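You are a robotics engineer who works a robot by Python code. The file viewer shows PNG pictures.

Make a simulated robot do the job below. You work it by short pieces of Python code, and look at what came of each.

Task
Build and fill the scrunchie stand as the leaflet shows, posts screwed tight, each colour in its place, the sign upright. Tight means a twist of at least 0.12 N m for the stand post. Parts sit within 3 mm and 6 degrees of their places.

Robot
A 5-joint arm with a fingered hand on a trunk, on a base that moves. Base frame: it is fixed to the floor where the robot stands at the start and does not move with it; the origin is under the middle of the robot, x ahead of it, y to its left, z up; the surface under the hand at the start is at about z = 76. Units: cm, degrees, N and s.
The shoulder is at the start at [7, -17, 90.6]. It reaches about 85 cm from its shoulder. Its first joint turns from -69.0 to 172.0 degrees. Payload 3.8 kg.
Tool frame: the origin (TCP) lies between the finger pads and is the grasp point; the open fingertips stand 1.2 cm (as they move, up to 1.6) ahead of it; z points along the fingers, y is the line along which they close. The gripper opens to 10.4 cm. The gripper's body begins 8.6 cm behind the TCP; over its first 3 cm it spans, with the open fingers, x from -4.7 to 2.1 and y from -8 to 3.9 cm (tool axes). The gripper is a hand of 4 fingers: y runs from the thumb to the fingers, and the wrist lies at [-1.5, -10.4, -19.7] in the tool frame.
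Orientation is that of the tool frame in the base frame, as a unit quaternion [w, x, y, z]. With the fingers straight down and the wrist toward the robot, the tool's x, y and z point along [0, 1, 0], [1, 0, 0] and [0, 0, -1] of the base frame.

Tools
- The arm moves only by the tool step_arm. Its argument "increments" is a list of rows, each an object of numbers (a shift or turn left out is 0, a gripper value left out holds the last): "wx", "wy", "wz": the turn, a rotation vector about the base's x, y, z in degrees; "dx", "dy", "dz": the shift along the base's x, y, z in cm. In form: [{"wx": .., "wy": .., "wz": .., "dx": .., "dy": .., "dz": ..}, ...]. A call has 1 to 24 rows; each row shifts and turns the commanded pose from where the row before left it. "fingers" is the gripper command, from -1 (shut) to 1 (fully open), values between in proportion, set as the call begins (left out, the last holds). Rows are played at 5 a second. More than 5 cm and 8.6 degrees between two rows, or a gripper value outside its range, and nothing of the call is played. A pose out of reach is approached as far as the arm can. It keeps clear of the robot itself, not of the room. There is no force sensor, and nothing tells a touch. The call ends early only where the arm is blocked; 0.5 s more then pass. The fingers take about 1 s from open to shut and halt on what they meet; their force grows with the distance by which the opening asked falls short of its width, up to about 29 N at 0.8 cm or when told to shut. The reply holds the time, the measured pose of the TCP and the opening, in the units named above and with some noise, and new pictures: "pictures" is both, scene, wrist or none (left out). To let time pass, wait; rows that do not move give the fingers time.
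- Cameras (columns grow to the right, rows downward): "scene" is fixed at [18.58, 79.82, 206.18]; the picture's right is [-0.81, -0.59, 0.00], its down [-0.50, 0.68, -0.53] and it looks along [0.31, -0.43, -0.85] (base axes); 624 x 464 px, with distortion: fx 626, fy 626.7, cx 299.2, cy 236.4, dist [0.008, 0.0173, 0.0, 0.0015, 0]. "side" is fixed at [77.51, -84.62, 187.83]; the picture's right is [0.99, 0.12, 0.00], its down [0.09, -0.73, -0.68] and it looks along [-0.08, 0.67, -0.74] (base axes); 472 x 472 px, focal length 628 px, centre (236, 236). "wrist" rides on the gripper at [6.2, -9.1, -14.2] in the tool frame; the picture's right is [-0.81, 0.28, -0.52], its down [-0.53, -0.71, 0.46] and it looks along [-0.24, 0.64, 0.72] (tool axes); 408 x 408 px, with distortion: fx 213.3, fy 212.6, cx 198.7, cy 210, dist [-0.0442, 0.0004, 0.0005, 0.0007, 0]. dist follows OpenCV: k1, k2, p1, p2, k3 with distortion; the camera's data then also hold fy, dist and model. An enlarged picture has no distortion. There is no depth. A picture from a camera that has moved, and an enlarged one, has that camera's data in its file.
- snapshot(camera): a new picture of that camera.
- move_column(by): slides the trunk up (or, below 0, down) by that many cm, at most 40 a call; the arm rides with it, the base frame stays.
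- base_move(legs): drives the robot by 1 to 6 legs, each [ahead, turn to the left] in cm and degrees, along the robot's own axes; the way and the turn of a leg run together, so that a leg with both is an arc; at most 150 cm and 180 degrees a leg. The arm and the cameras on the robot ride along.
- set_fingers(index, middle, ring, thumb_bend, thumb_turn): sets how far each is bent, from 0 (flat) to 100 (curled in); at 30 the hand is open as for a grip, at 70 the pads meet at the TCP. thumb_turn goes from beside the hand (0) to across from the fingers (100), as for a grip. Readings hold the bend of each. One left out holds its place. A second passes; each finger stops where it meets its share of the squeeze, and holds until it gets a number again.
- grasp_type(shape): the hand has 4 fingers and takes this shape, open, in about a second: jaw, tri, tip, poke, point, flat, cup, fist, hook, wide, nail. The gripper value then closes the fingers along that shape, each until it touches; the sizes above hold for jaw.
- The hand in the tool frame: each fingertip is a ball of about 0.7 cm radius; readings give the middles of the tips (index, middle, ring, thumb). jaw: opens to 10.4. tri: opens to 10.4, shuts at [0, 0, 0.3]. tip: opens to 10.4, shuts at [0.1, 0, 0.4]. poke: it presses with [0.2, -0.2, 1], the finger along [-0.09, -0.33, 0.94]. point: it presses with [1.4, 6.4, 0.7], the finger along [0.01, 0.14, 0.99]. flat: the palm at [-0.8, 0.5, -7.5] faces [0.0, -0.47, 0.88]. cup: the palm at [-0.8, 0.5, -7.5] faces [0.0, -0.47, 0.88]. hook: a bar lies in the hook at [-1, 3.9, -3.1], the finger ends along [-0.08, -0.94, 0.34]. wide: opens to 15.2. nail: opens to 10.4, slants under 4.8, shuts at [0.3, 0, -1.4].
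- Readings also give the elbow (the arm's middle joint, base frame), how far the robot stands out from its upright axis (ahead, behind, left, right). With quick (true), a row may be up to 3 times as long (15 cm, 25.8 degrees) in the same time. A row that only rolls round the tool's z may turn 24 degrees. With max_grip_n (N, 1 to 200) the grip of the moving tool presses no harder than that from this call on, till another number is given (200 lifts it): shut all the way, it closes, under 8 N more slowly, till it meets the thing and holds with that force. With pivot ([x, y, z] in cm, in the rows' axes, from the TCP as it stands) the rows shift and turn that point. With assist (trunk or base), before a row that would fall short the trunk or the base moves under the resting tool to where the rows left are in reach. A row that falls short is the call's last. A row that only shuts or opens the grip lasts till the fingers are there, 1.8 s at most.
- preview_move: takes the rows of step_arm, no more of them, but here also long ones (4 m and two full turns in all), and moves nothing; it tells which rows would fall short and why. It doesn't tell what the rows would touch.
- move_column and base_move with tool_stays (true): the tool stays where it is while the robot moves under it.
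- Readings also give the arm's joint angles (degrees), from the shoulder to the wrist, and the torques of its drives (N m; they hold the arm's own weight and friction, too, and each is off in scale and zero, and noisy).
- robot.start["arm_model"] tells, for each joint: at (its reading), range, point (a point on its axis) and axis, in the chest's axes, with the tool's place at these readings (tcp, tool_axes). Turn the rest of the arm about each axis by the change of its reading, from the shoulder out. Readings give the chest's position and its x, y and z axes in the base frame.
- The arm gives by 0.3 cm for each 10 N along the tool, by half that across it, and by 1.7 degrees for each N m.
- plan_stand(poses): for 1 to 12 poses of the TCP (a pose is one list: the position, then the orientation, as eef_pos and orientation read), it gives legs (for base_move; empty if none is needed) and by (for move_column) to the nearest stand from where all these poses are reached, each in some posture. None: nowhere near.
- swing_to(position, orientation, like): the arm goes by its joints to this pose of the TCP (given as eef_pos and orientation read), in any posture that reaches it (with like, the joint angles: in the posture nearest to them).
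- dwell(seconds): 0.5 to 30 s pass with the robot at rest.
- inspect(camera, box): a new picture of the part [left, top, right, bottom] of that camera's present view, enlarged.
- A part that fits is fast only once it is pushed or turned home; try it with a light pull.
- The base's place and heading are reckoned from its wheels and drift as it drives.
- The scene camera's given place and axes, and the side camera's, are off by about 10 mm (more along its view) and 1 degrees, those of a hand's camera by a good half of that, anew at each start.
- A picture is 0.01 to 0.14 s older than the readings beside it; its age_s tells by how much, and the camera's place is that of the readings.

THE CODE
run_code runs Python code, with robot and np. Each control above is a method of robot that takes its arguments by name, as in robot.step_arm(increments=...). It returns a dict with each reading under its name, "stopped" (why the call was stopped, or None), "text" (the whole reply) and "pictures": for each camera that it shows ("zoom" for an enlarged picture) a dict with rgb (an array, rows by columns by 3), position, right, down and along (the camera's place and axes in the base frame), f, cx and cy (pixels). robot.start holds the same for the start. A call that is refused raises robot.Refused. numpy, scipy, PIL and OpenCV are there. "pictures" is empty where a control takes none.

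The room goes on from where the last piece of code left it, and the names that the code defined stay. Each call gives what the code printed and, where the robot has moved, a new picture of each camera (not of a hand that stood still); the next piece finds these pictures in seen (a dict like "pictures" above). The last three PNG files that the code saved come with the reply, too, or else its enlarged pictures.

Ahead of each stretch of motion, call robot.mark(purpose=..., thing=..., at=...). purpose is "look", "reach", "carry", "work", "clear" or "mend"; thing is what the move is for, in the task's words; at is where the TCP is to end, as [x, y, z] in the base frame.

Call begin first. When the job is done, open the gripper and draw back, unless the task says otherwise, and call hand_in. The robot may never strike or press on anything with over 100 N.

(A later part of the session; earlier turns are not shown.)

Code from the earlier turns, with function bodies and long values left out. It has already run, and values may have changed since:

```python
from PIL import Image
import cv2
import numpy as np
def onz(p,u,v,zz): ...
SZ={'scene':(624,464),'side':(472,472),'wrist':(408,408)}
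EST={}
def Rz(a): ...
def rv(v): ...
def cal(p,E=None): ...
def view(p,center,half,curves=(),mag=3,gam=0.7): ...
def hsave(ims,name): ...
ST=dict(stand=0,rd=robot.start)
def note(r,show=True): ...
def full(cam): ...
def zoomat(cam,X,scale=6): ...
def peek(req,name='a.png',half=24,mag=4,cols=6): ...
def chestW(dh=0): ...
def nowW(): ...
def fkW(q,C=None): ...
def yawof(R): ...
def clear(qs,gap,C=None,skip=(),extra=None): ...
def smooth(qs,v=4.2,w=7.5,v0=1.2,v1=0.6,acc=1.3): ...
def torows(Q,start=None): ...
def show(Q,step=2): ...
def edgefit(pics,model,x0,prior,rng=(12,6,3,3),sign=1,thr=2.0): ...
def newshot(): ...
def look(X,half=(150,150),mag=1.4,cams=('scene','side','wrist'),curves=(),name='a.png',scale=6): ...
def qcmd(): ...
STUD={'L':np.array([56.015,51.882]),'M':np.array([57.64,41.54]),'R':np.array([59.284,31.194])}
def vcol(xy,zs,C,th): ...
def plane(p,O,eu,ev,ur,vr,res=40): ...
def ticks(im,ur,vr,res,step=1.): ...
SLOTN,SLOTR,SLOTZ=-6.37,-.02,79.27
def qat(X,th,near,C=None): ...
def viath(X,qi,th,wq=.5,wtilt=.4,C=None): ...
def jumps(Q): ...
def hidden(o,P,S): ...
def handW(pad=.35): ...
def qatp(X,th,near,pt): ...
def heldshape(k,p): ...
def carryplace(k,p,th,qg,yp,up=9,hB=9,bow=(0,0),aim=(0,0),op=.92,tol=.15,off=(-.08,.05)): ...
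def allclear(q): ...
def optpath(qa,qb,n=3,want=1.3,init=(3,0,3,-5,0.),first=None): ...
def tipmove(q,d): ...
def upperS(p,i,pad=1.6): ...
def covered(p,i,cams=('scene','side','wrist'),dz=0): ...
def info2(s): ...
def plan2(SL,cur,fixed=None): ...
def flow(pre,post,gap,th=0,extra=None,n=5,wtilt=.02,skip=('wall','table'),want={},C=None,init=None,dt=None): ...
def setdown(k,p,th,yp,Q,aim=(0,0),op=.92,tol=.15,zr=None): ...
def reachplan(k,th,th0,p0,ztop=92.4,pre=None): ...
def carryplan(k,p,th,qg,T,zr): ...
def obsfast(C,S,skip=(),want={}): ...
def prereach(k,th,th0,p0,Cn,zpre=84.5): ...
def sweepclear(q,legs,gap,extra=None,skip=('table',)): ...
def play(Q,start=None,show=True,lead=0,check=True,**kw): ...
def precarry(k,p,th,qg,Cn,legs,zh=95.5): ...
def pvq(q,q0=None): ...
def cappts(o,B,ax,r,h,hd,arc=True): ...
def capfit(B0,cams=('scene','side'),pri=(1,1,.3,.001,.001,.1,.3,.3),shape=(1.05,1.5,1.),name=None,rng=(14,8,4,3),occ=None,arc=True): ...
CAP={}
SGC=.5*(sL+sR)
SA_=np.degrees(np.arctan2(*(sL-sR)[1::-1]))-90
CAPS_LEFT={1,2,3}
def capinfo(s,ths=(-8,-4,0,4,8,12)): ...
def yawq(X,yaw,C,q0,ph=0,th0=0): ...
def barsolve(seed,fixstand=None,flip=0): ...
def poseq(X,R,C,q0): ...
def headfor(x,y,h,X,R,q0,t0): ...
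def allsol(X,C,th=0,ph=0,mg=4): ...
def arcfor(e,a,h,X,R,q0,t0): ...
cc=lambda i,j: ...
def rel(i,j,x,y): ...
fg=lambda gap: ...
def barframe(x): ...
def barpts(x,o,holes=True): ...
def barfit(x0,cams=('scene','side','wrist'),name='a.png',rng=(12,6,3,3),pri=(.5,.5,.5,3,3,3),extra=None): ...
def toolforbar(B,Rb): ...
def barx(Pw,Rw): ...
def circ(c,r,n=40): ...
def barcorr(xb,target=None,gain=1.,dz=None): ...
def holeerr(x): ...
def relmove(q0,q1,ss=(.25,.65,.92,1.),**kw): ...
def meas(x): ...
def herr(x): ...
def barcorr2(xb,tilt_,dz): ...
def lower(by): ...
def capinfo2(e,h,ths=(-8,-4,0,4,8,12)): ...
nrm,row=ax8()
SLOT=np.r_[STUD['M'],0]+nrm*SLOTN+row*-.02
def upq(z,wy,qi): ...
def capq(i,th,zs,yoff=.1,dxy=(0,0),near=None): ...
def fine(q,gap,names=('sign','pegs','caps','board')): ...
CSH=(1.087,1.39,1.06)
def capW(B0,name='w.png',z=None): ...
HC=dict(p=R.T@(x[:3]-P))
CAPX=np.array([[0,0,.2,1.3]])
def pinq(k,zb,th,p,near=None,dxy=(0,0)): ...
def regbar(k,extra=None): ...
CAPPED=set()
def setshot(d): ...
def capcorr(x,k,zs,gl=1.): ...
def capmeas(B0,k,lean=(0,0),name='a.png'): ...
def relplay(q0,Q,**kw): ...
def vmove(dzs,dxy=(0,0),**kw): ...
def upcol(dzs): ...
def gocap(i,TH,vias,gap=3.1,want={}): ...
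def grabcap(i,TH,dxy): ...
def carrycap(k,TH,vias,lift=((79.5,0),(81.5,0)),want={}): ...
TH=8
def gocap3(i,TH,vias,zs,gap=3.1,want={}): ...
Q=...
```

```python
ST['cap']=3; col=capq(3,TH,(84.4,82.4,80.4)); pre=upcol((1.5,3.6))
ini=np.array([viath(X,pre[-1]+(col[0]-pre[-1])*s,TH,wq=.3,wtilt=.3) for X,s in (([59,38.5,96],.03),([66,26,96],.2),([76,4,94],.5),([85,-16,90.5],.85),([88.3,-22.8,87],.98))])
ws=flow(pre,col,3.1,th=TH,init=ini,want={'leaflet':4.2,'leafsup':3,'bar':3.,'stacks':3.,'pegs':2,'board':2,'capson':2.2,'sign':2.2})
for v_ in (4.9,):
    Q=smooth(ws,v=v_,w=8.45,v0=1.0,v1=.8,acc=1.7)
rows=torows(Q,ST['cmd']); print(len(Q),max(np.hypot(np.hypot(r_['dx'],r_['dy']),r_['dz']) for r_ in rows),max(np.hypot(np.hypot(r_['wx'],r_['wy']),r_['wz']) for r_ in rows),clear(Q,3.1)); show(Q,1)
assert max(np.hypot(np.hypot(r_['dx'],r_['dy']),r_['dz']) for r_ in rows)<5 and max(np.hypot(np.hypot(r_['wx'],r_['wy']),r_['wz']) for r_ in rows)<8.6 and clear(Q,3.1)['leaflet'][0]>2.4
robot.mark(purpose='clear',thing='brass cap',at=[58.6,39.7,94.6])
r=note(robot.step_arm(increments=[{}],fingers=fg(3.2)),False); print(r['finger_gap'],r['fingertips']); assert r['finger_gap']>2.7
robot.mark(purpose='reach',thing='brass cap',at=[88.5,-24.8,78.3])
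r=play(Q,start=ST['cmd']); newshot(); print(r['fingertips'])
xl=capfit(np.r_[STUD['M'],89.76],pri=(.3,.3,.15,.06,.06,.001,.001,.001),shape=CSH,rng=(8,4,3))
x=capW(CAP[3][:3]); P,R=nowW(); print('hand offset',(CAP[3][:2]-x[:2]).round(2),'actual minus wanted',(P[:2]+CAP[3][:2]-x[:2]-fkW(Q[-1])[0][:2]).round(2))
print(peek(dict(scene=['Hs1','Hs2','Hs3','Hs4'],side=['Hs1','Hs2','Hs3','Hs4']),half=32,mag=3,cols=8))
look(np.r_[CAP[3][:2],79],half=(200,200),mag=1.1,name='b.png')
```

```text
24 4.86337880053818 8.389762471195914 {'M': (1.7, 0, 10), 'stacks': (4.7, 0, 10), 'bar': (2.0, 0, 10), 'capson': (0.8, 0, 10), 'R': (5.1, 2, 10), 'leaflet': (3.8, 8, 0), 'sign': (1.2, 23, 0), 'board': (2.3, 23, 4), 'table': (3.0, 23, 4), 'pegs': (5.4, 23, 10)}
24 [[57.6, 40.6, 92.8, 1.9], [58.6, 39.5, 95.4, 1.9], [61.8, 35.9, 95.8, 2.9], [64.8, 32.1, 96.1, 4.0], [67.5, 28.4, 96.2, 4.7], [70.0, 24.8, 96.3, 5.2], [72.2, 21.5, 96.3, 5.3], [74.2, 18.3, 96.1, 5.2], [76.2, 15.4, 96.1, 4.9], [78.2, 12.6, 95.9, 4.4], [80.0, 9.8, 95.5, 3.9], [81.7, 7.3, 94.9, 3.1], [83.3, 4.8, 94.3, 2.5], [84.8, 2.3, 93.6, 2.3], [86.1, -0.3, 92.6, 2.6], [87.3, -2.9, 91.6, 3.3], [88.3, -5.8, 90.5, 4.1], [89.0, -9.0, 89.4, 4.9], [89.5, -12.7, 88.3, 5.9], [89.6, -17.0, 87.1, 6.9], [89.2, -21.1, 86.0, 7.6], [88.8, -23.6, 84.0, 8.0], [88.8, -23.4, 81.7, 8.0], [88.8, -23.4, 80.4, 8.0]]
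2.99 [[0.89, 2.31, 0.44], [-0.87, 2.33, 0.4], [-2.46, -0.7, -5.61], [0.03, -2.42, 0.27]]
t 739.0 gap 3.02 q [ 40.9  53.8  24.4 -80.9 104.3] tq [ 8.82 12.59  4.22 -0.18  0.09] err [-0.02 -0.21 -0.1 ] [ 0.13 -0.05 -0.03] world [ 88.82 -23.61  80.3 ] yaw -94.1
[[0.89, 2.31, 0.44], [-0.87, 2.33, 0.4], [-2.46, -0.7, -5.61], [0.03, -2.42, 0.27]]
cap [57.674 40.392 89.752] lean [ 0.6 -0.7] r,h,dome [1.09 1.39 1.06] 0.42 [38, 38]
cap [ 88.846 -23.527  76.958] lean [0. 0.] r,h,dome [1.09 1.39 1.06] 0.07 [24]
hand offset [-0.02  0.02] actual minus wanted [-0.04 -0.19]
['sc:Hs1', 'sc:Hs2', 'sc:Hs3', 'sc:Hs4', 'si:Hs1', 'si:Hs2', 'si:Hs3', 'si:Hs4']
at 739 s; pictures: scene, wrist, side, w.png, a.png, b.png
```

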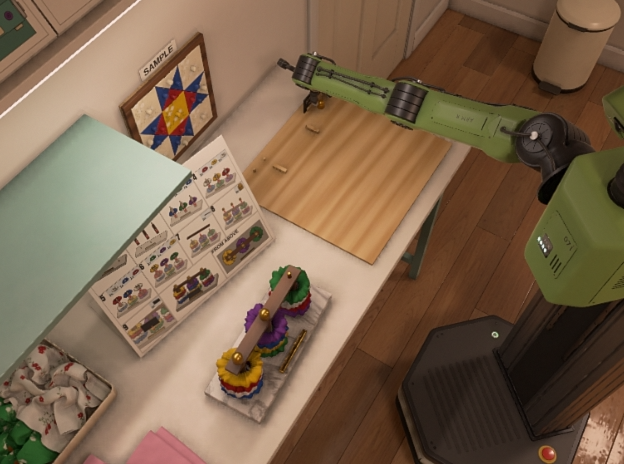

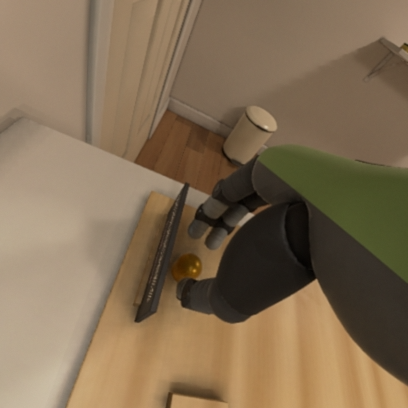

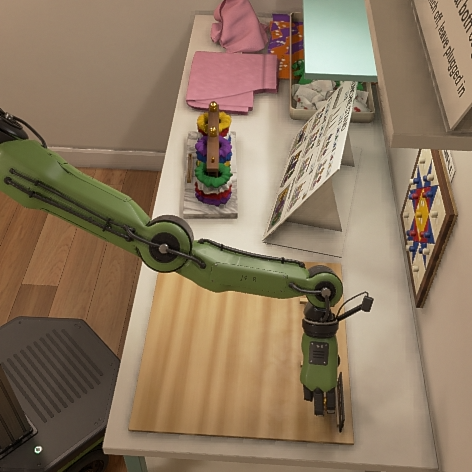

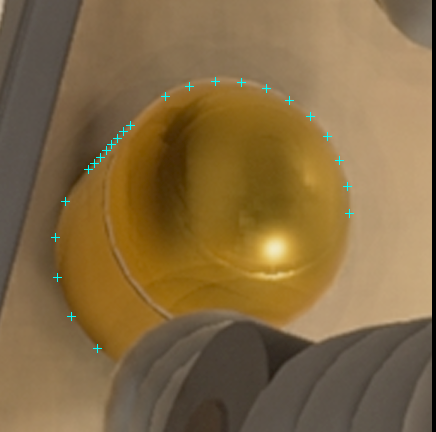

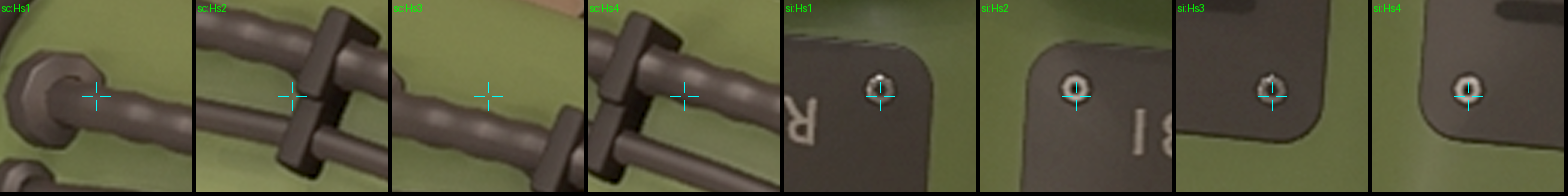

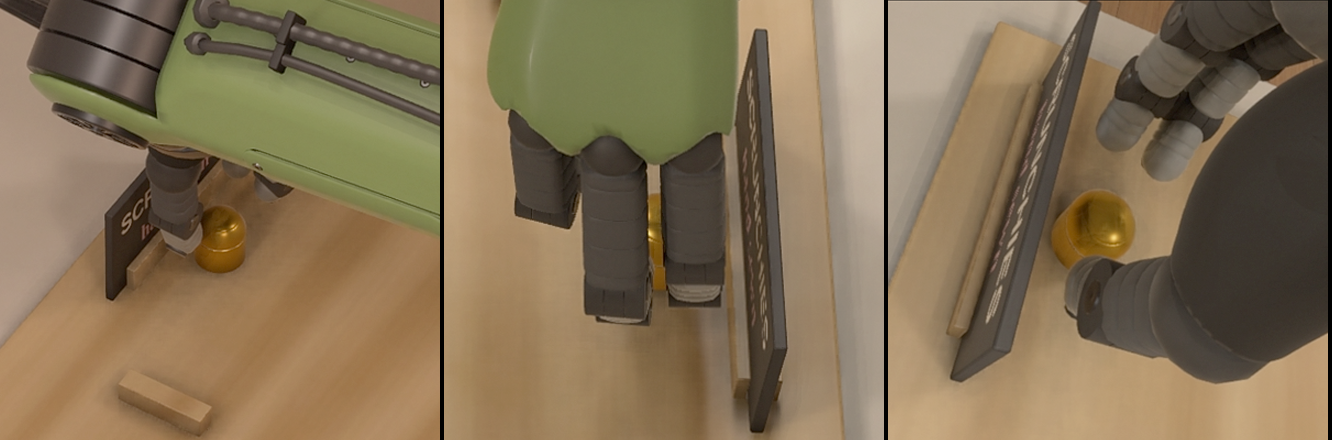

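```python
def signframe(x): return np.array(x[:3]),Rz(np.radians(x[5]))@rv(np.radians([x[3],x[4],0]))   # origin: middle of the top edge; x normal, y along
def signpts(x,o,dims,zmin=-5.):
    L_,H_,T_=dims; B,R=signframe(x); ol=R.T@(o-B); hs=np.array([T_/2,L_/2,H_/2]); c=np.array([0,0,-H_/2]); d=ol-c; P=[];N=[]
    for a in range(3):
        b,e=[i for i in range(3) if i!=a]
        for sb in(1,-1):
            for se in(1,-1):
                vb=sb*d[b]>hs[b]; ve=se*d[e]>hs[e]
                if vb==ve: continue
                n_=int(max(1,round(hs[a]*2/.45))); 
                for s in (np.linspace(-hs[a]+.25,hs[a]-.25,n_) if n_>1 else [0]):
                    p=np.zeros(3); p[a]=s; p[b]=sb*hs[b]; p[e]=se*hs[e]; t=np.eye(3)[a]; w=np.cross(t,p-d); w/=np.linalg.norm(w); out=np.zeros(3); out[b]=sb; out[e]=se
                    P.append(p+c); N.append(w if w@out>0 else -w)
    return B+np.array(P)@R.T,np.array(N)@R.T,np.array(P)
SD=np.array([9.95,5.,.3])
def signfit(x0,cams=('scene','side','wrist'),name='a.png',rng=(12,6,3,3),pri=(.4,.4,.2,2,4,3,.001,.001,.001),keep=lambda Pl:np.ones(len(Pl),bool),extra=None,pad=.3):
    x0=np.r_[x0[:6],SD if len(x0)<9 else x0[6:]]; B,R=signframe(x0); pics=[]; M={}; occ=handW(pad)
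    if extra is not None: occ=np.vstack([occ,extra])
    for c in cams:
        for s in((-2.6,2.6) if c=='wrist' else (0,)):
            p=zoomat(c,B+R@[0,s,-2.3],4 if c=='wrist' else 6)
            if p is None: continue
            p=cal(p); P,_,Pl=signpts(x0,p['position'],x0[6:]); oc=occ if c!='wrist' else occ[np.linalg.norm(occ[:,:3]-p['position'],axis=1)>occ[:,3]+1.5]
            m=~hidden(p['position'],P,oc)&keep(Pl)&(Pl[:,1]*s>=0)
            if m.sum()>3: M[id(p)]=(m,Pl,(signpts(x0,p['position'],x0[6:])[1]@R)); pics.append(p)
    def model(x,p):
        m,Pl,Nl=M[id(p)]; Bx,Rx=signframe(x); return Bx+(Pl*[x[8]/x0[8],x[6]/x0[6],x[7]/x0[7]])[m]@Rx.T,Nl[m]@Rx.T
    x,e,n=edgefit(pics,model,x0,np.array(pri),rng,sign=0)
    if name: hsave([view(p,onz(p,p['rgb'].shape[1]/2,p['rgb'].shape[0]/2,x[2]-2.3),(175,200),[[q] for q in model(x,p)[0]],1.15) for p in pics],name)
    print('sign',x.round(2),e,n); return x
setshot(np.r_[-.02,.02,0])
nohold=lambda Pl:(Pl[:,2]>-3.5)|(np.abs(Pl[:,1])>4.3)
xs=signfit(np.r_[SGC,0,0,SA_],pri=(.4,.4,.2,.01,2,2,.1,.1,.03),keep=nohold,extra=np.array([[*CAP[3][:2],78,1.3]]))
```

```text
sign [ 91.43 -23.63  81.92   0.    -0.1    3.7    9.89   4.99   0.38] 0.13 [17, 46, 24, 24]
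at 739 s; pictures: a.png
```

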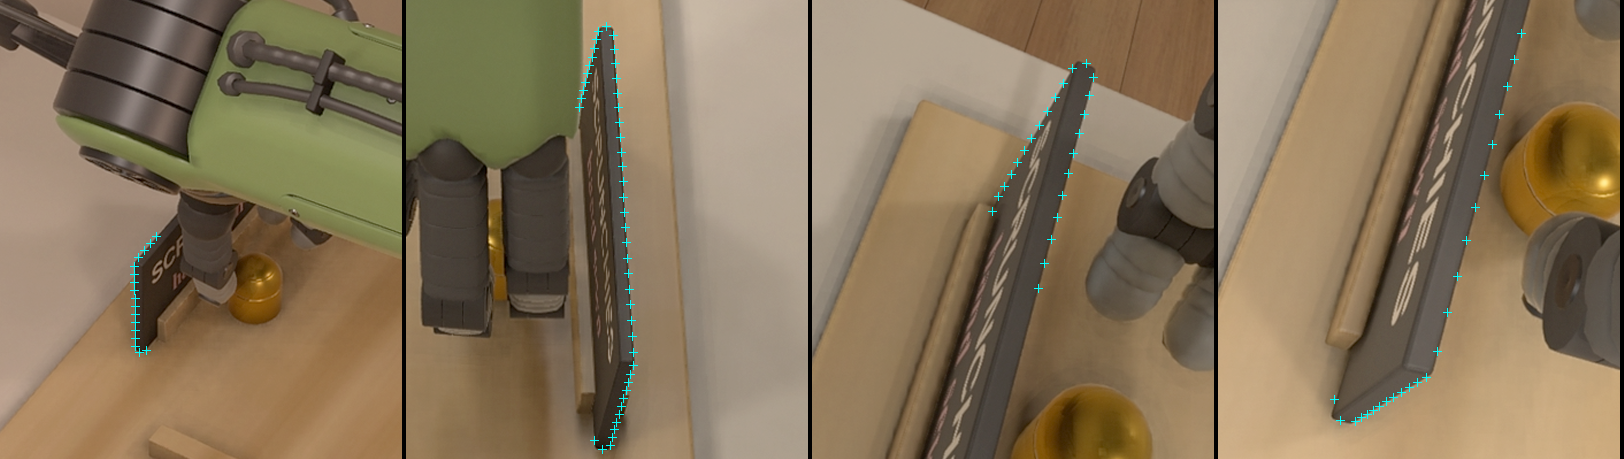

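```python
SGX=xs.copy(); SD=np.array([9.89,5.0,.38])
robot.mark(purpose='reach',thing='brass cap',at=[88.5,-24.7,78.3])
r=grabcap(3,8,(.0,.17))
def carrycap3(k,TH,vias,lift,zs,want={}):
    q0=qcmd(); P0=fkW(q0)[0]; pre=[q0]
    for z,d in lift: pre.append(qat([P0[0]-d,P0[1],z],TH,pre[-1]))
    post=[pinq(k,z,TH,HC['p'],near=np.array([28,5.4,117,-108,21.])) for z in zs]
    ini=np.array([viath(X,pre[-1]+(post[0]-pre[-1])*s,TH,wq=.3,wtilt=.3) for X,s in vias])
    ws=flow(pre,post,1.7,th=TH,extra=CAPX,init=ini,want={'leaflet':4.2,'leafsup':3,'bar':2.5,'stacks':3.,'pegs':1.5,'board':1.5,'capson':2.5,'sign':2.}|want)
    Q=smooth(ws,v=4.7,w=8.3,v0=.6,v1=.6); show(Q,1); print(jumps(Q),clear(Q,1.7,extra=CAPX)); return Q
Q=carrycap3('R',8,(([87,-21,85.5],.04),([82,-11,90],.22),([73,5,94],.53),([64,21,96],.85),([60,28.8,95.6],.98)),((79.5,.05),(81.8,.4)),(93.3,92.4,91.7))
look(np.r_[CAP[3][:2],78.3],half=(130,130),mag=1.7,name='b.png')
```

```text
t 740.2 gap 3.02 q [ 40.2  52.8  22.  -76.2 103.2] tq [ 9.58 13.36  3.93 -0.06  0.02] err [ 0.04 -0.28 -0.12] [ 0.26 -0.27 -0.03] world [ 88.86 -23.52  78.24] yaw -91.1
t 741.7 stopped None P [88.59, -24.86, 78.26] gap 1.65 q [40.2, 52.8, 22.0, -76.2, 103.2] tq [9.65, 12.62, 4.04, -0.02, 0.09]
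    ["joints allow a turn about the tool's z of: [0.0, 0.0]"]
[[0.91, 1.36, 0.39], [-0.93, 1.5, 0.49], [-2.55, -0.68, -6.13], [0.03, -1.38, 0.15]] [65.0, 64.0, 100.0, 63.0, 100.0]
cap [ 88.806 -23.648  76.958] lean [-0.  0.] r,h,dome [1.09 1.39 1.06] 0.32 [21]
{'p': array([-0.262,  0.127,  1.277])}
23 [[88.8, -23.2, 79.5, 8.0], [88.5, -23.3, 81.6, 8.2], [87.3, -20.6, 82.6, 4.9], [86.9, -16.2, 83.3, 2.2], [86.7, -11.9, 84.3, 1.2], [86.4, -8.3, 85.4, 1.4], [85.8, -5.2, 86.3, 1.6], [84.9, -2.4, 87.2, 1.6], [83.9, 0.3, 88.0, 1.5], [82.6, 2.7, 88.7, 1.4], [81.2, 5.2, 89.4, 1.3], [79.7, 7.7, 90.1, 1.0], [78.0, 10.2, 90.7, 0.8], [76.1, 12.8, 91.5, 0.6], [74.1, 15.5, 92.4, 0.9], [72.0, 18.4, 93.3, 2.3], [69.6, 21.5, 94.3, 4.1], [67.0, 24.8, 95.5, 6.5], [64.3, 27.5, 96.3, 7.9], [61.7, 29.1, 96.1, 8.0], [59.6, 30.0, 95.4, 8.1], [59.0, 30.1, 93.9, 8.0], [59.0, 30.1, 93.0, 8.0]]
(array([1.8, 5. , 8.2, 8.7, 5.6]), np.float64(3.6)) {'table': (1.8, 0, 19), 'board': (1.1, 0, 19), 'sign': (1.0, 0, 19), 'pegs': (3.9, 3, 19), 'leaflet': (3.8, 8, 18), 'R': (0.3, 22, 19), 'bar': (1.7, 22, 19), 'stacks': (4.9, 22, 4)}
at 742 s; pictures: scene, wrist, side, w.png, b.png
```

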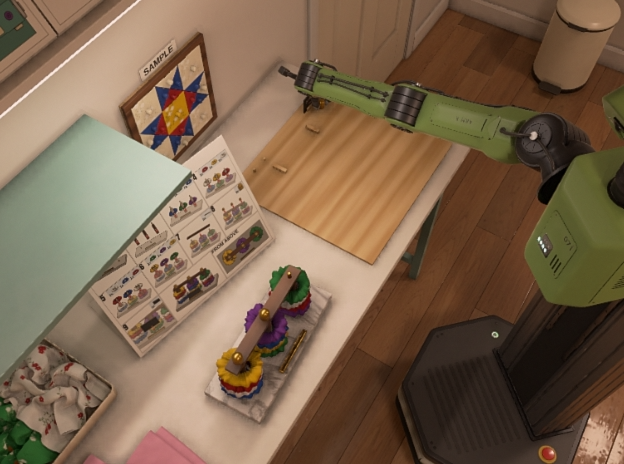

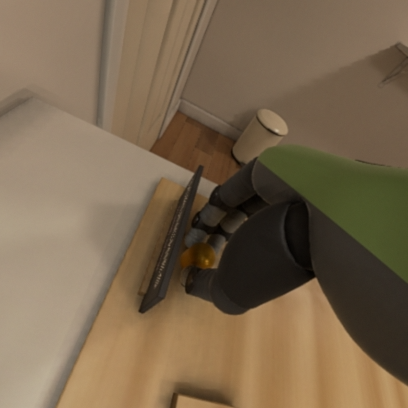

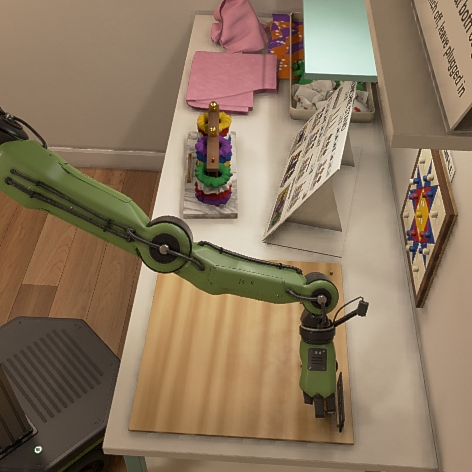

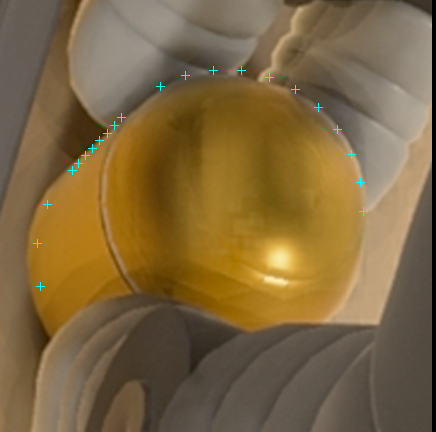

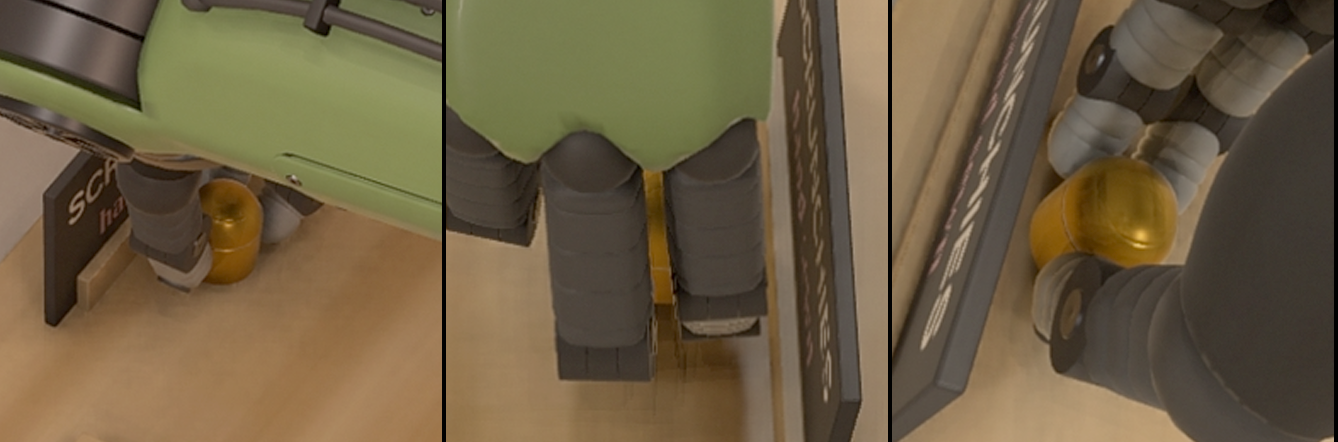

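```python
robot.mark(purpose='carry',thing='brass cap',at=[59.7,29.3,93.0])
r=play(Q,start=ST['cmd']); newshot(); print(r['fingertips'])
P,R=nowW(); xc=capmeas(P+R@HC['p'],'R',name=None); xc=capmeas(xc[:3],'R')
```

```text
t 746.9 gap 1.66 q [  28.     5.1  117.5 -108.2   20.5] tq [12.19  1.21  4.16  0.72  0.14] err [-0.01 -0.16 -0.15] [-0.11  0.28 -0.21] world [59.02 29.9  92.85] yaw 30.8
[[0.8, 1.28, 0.31], [-0.89, 1.54, 0.28], [-2.47, -0.52, -6.53], [0.03, -1.38, 0.15]]
hand offset by bar [0.1  0.04 0.01] yaw 0.04 0.13 [15, 21]
cap [59.096 29.953 91.6  ] lean [ 3.2 -1.4] r,h,dome [1.09 1.39 1.06] 0.41 [21, 15, 24]
   off pin [-0.08 -0.11] above seat 1.84
hand offset by bar [-0.02  0.1   0.01] yaw 0.05 0.12 [14, 23]
cap [59.075 30.038 91.604] lean [ 4.9 -3.6] r,h,dome [1.09 1.39 1.06] 0.29 [21, 14, 23]
   off pin [-0.1  -0.02] above seat 1.85
at 747 s; pictures: scene, wrist, side, a.png
```

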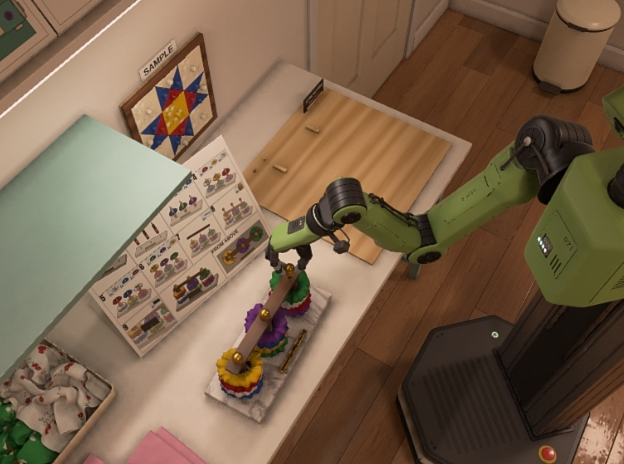

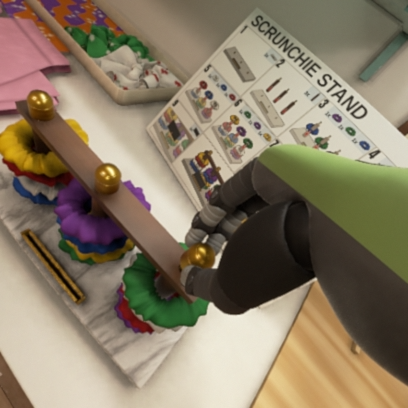

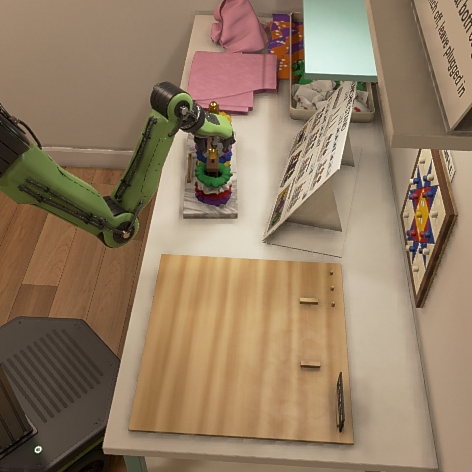

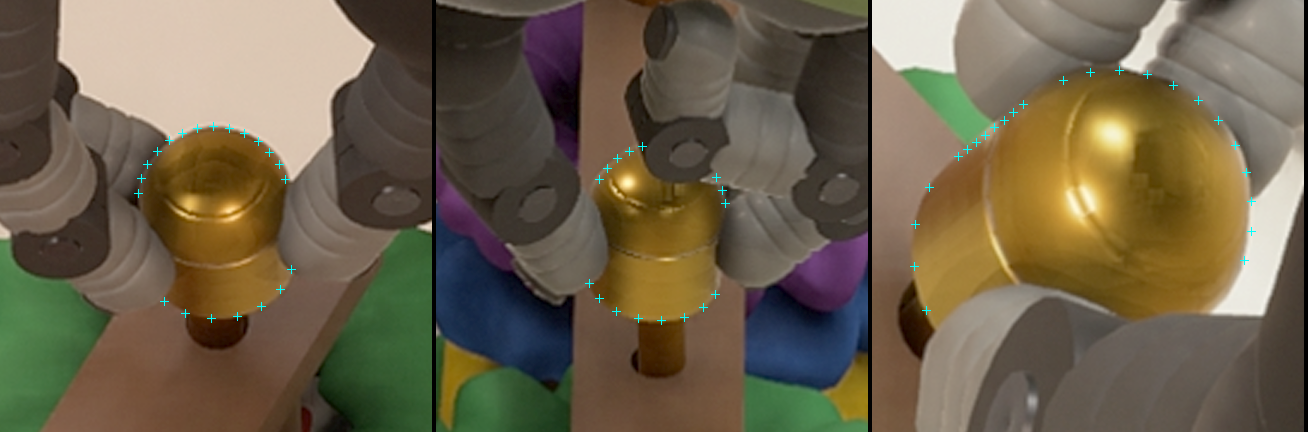

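```python
def capF(B0,k,name='a.png'):
    x=capfit(B0,cams=('scene','side'),pri=(.3,.3,.15,.12,.12,.001,.001,.001),shape=CSH,occ=handW(.05),rng=(10,5,3,3),name=name); print('   off pin',(x[:2]-STUD[k]).round(2),'above seat',round(x[2]-89.755,2)); return x
xF=capF(xc[:3],'R',None)
xm=np.r_[(xF[:5]+xc[:5])/2]; print(xm[:3],np.degrees(xm[3:]))
robot.mark(purpose='carry',thing='brass cap',at=[59.8,29.2,92.6])
q0,(q1,)=capcorr(xm,'R',[91.35]); assert q1[3]>-113
r=relmove(q0,q1,ss=(.4,.8,1.)); print(r['fingertips'])
xF=capF(np.r_[STUD['R'],91.35],'R',None); xc=capmeas(xF[:3],'R')
```

```text
cap [59.07  29.984 91.602] lean [ 4.1 -2.5] r,h,dome [1.09 1.39 1.06] 0.33 [21, 18]
   off pin [-0.11 -0.08] above seat 1.85
[59.073 30.011 91.603] [ 4.505 -3.082]
dq [-0.72 -0.71  0.27  2.17 -9.55] q [  27.8    4.3  117.7 -106.4   10.8] dyaw 8.1
t 748.0 gap 1.66 q [  27.4    4.3  117.8 -106.2   10.8] tq [12.79  0.23  3.81  0.71  0.07] err [-0.03 -0.06 -0.08] [-0.21  0.2  -0.04] world [58.97 30.1  92.66] yaw 39.1
[[0.8, 1.28, 0.31], [-0.89, 1.54, 0.28], [-2.47, -0.52, -6.53], [0.03, -1.38, 0.15]]
cap [59.101 30.058 91.412] lean [ 1.8 -2. ] r,h,dome [1.09 1.39 1.06] 0.22 [17, 21]
   off pin [-0.08 -0.  ] above seat 1.66
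hand offset by bar [ 0.09 -0.03  0.01] yaw 0.02 0.1 [16, 21]
cap [59.117 30.024 91.415] lean [ 1.3 -0.1] r,h,dome [1.09 1.39 1.06] 0.26 [19, 19, 22]
   off pin [-0.06 -0.04] above seat 1.66
at 748 s; pictures: scene, wrist, side, a.png
```

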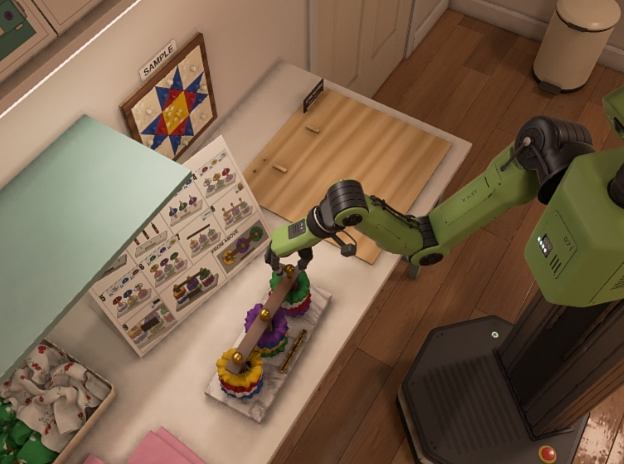

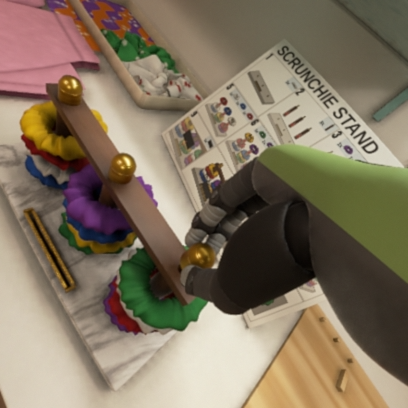

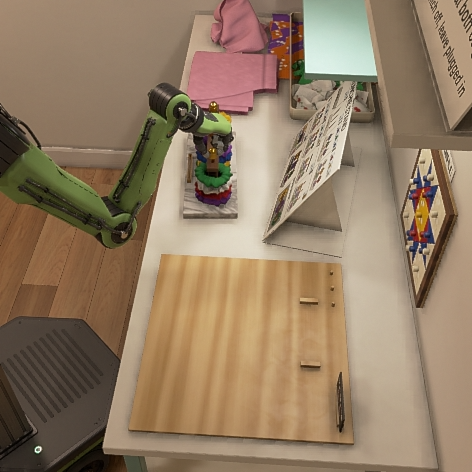

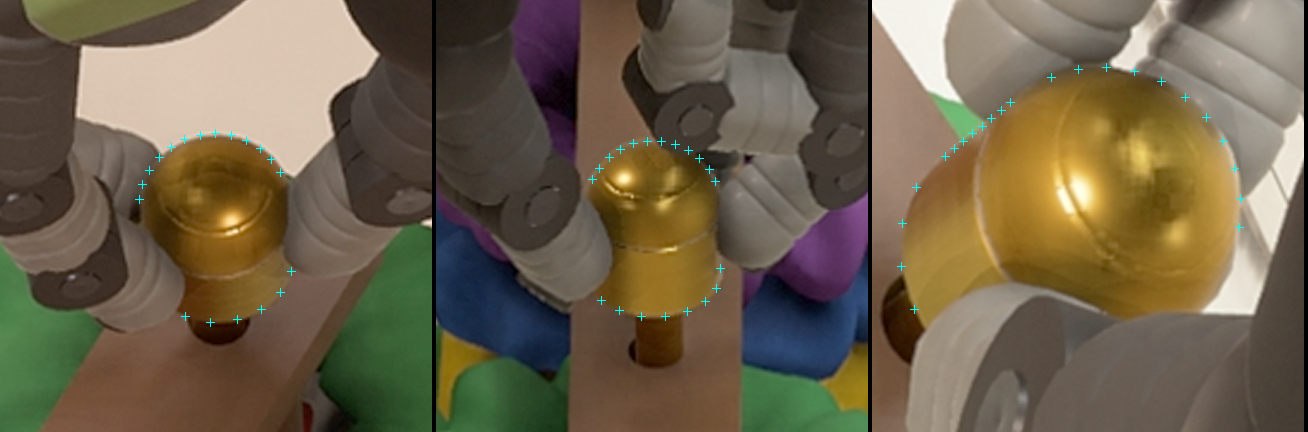

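```python
xm=(xF[:5]+xc[:5])/2
robot.mark(purpose='carry',thing='brass cap',at=[59.8,29.2,91.0])
q0,Qs=capcorr(xm,'R',[91.25,91.0,90.7,90.4],gl=.6)
r=relplay(q0,Qs); xF=capF(np.r_[STUD['R'],90.45],'R','b.png'); assert xF[2]<90.6
robot.mark(purpose='work',thing='brass cap',at=[59.8,29.2,90.9])
r=vmove([-.35,-.7,-.95],dxy=tuple((STUD['R']-xF[:2])*.5)); xF=capF(np.r_[STUD['R'],89.78],'R')
```

```text
dq [-0.24 -0.12 -0.1   0.64 -1.89] q [  26.5    4.2  117.2 -104.2    9. ] dyaw 1.6
t 749.0 gap 1.67 q [  25.9    4.2  117.5 -104.     9. ] tq [12.03  0.58  4.71  0.71  0.07] err [ 0.   -0.09 -0.05] [-0.25 -0.   -0.18] world [59.05 30.11 91.67] yaw 40.6
cap [59.166 29.993 90.364] lean [0.1 2.1] r,h,dome [1.09 1.39 1.06] 0.18 [22, 21]
   off pin [-0.01 -0.07] above seat 0.61
t 749.9 gap 1.67 q [  24.9    4.2  116.9 -102.4    9.1] tq [10.08 -0.3   3.05  0.37  0.07] err [-0.12 -0.1   0.11] [-0.05 -0.1  -0.13] world [58.94 30.13 90.88] yaw 40.7
cap [59.137 30.065 89.725] lean [0.4 1.6] r,h,dome [1.09 1.39 1.06] 0.24 [23, 21]
   off pin [-0.04  0.  ] above seat -0.03
at 750 s; pictures: scene, wrist, side, b.png, a.png
```

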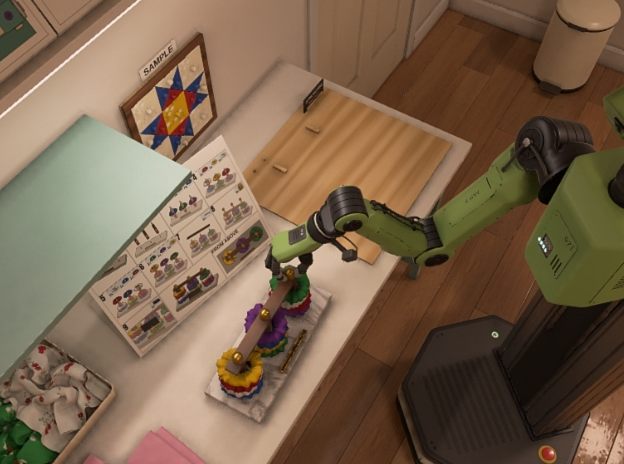

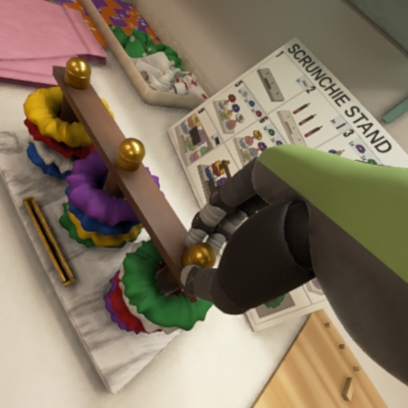

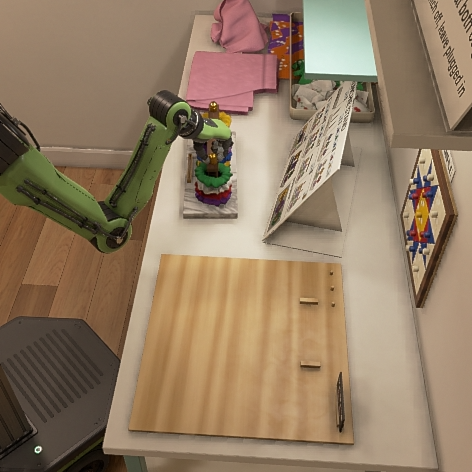

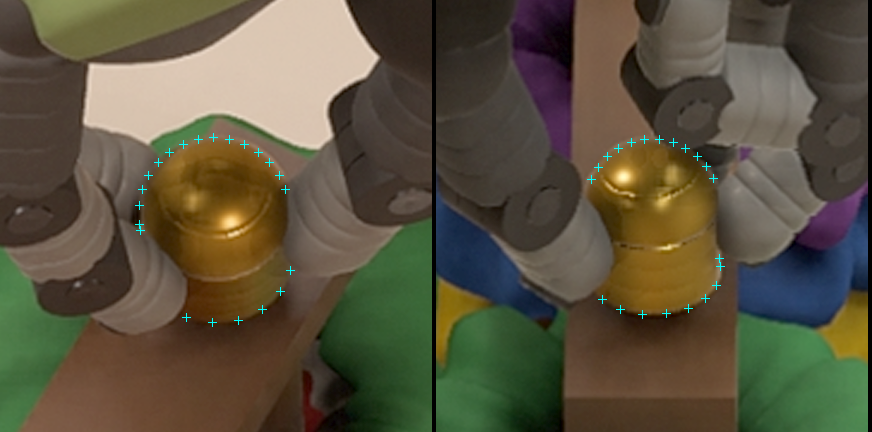

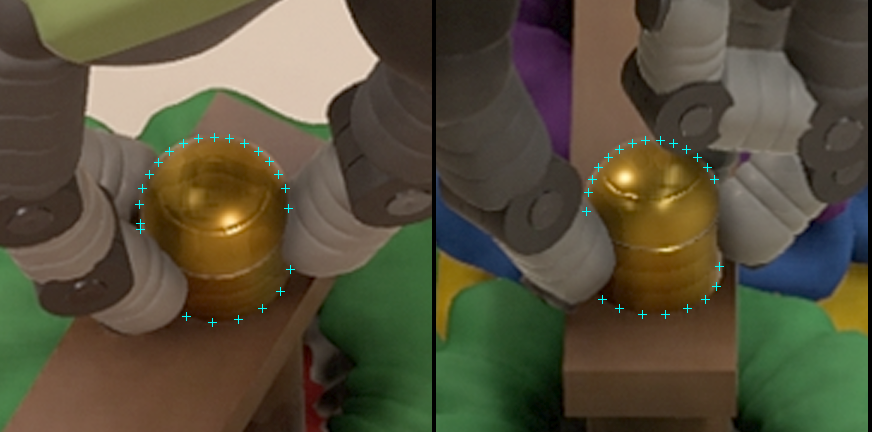

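```python
CAPS_LEFT.discard(3); CAPPED.add('R'); ST['cap']=None
d=regbar('R'); setshot(d-[.04,0,0])
ims=[]
for c in ('scene','side','wrist'):
    p=cal(zoomat(c,np.r_[SLOT[:2],79.27],6 if c!='wrist' else 3.5)); 
    if c=='wrist': Image.fromarray(cv2.resize(p['rgb'],None,fx=2.2,fy=2.2,interpolation=cv2.INTER_CUBIC)).save('b.png')
    im=plane(p,np.r_[SLOT[:2],79.27],row,nrm,(6.2,-6.2),(1.2,-1.2),110); ims.append(ticks(np.clip(255*(im/255.)**.7,0,255).astype(np.uint8),(6.2,-6.2),(1.2,-1.2),110,.5))
Image.fromarray(np.vstack(ims)).save('a.png')
```

```text
hand offset by bar [ 0.17 -0.05  0.02] yaw 0.02 0.19 [12, 19]
at 750 s; pictures: b.png, a.png
```

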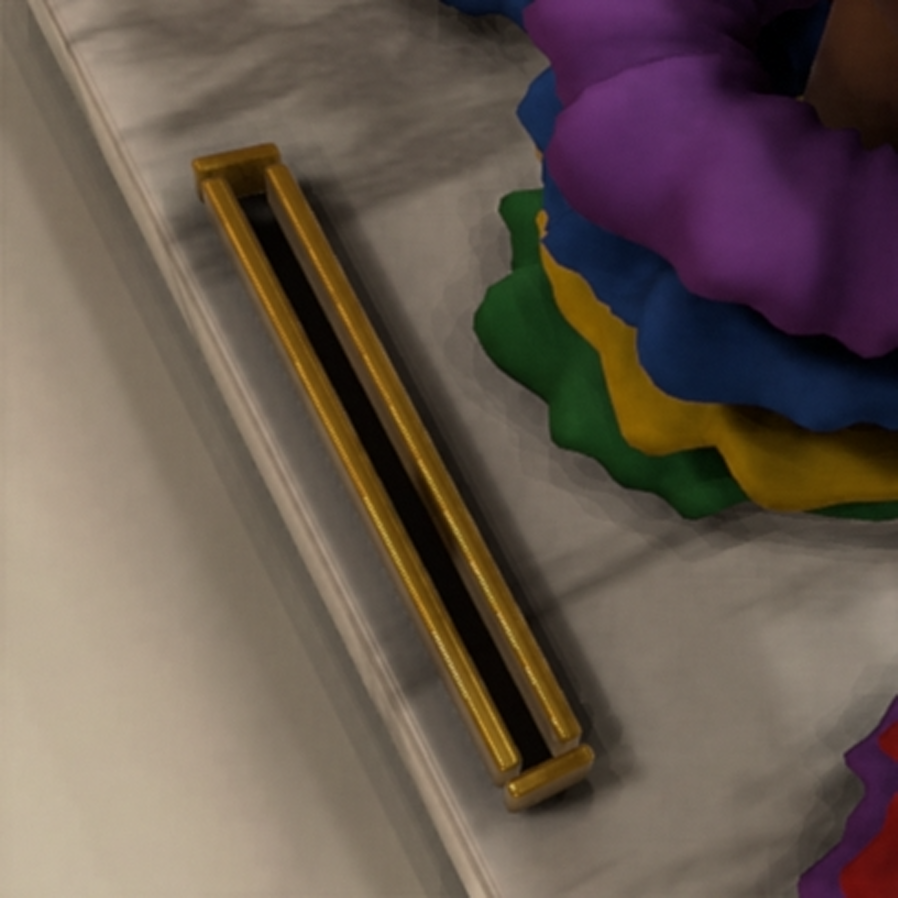

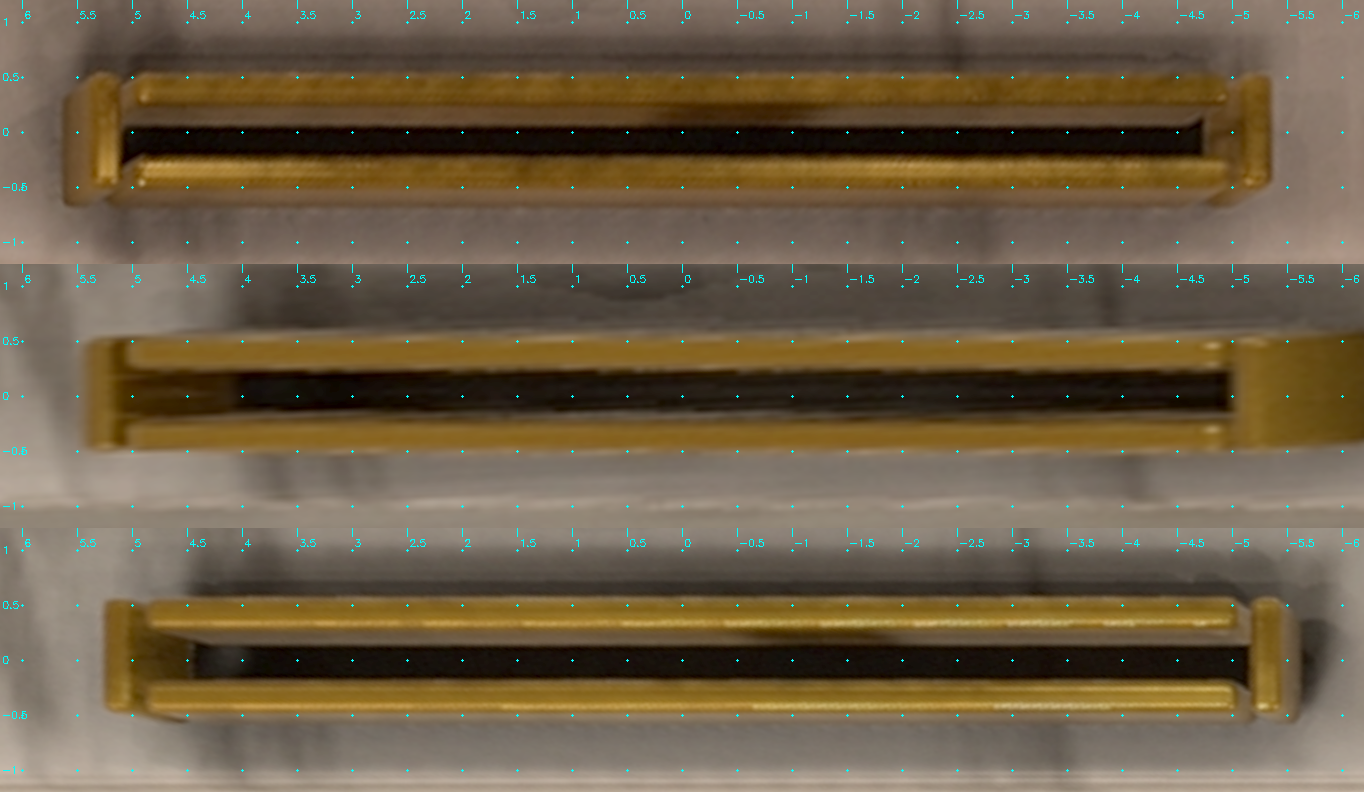

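```python
SLOT=np.r_[STUD['M'],0]+nrm*(SLOTN+.02)+row*-.01
for c in('scene','side'):
    p=full(c); W,H=SZ[c]; print(c,[onz(p,u,v,0)[:2].round(0).tolist() for u,v in((0,0),(W,0),(W,H/2),(W,H),(W*.75,H),(W/2,H),(0,H),(0,H/2))])
print([ (k,EST[('stand',k)].round(2).tolist()) for k in range(1,12)])
sc=robot.snapshot(camera='scene')['pictures']['scene']; p=dict(full('scene'),rgb=sc['rgb'])
im=plane(p,np.zeros(3),np.array([0,1.,0]),np.array([1.,0,0]),(130,-90),(110,-90),4); im=ticks(im,(130,-90),(110,-90),4,20)
sd=robot.snapshot(camera='side')['pictures']['side']; p=dict(full('side'),rgb=sd['rgb'])
im2=plane(p,np.zeros(3),np.array([0,1.,0]),np.array([1.,0,0]),(130,-90),(110,-90),4); im2=ticks(im2,(130,-90),(110,-90),4,20)
hsave([im,im2],'a.png')
```

```text
scene [[307.0, -49.0], [49.0, -232.0], [-2.0, -99.0], [-34.0, -16.0], [5.0, 13.0], [44.0, 42.0], [124.0, 100.0], [194.0, 43.0]]
side [[-114.0, 273.0], [182.0, 317.0], [154.0, 104.0], [141.0, 3.0], [106.0, -2.0], [70.0, -6.0], [-0.0, -16.0], [-37.0, 78.0]]
[(1, [-0.43, 0.78, 0.02]), (2, [-0.45, 0.69, 0.01]), (3, [-0.51, 0.55, 0.02]), (4, [-0.6, 0.68, 0.02]), (5, [-0.49, 0.8, 0.02]), (6, [-0.49, 0.51, 0.02]), (7, [-0.48, 0.77, 0.02]), (8, [-0.59, 0.62, 0.01]), (9, [-0.38, 0.34, 0.01]), (10, [-0.88, 1.0, 0.02]), (11, [-0.55, 0.78, 0.02])]
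at 750 s; pictures: a.png
```

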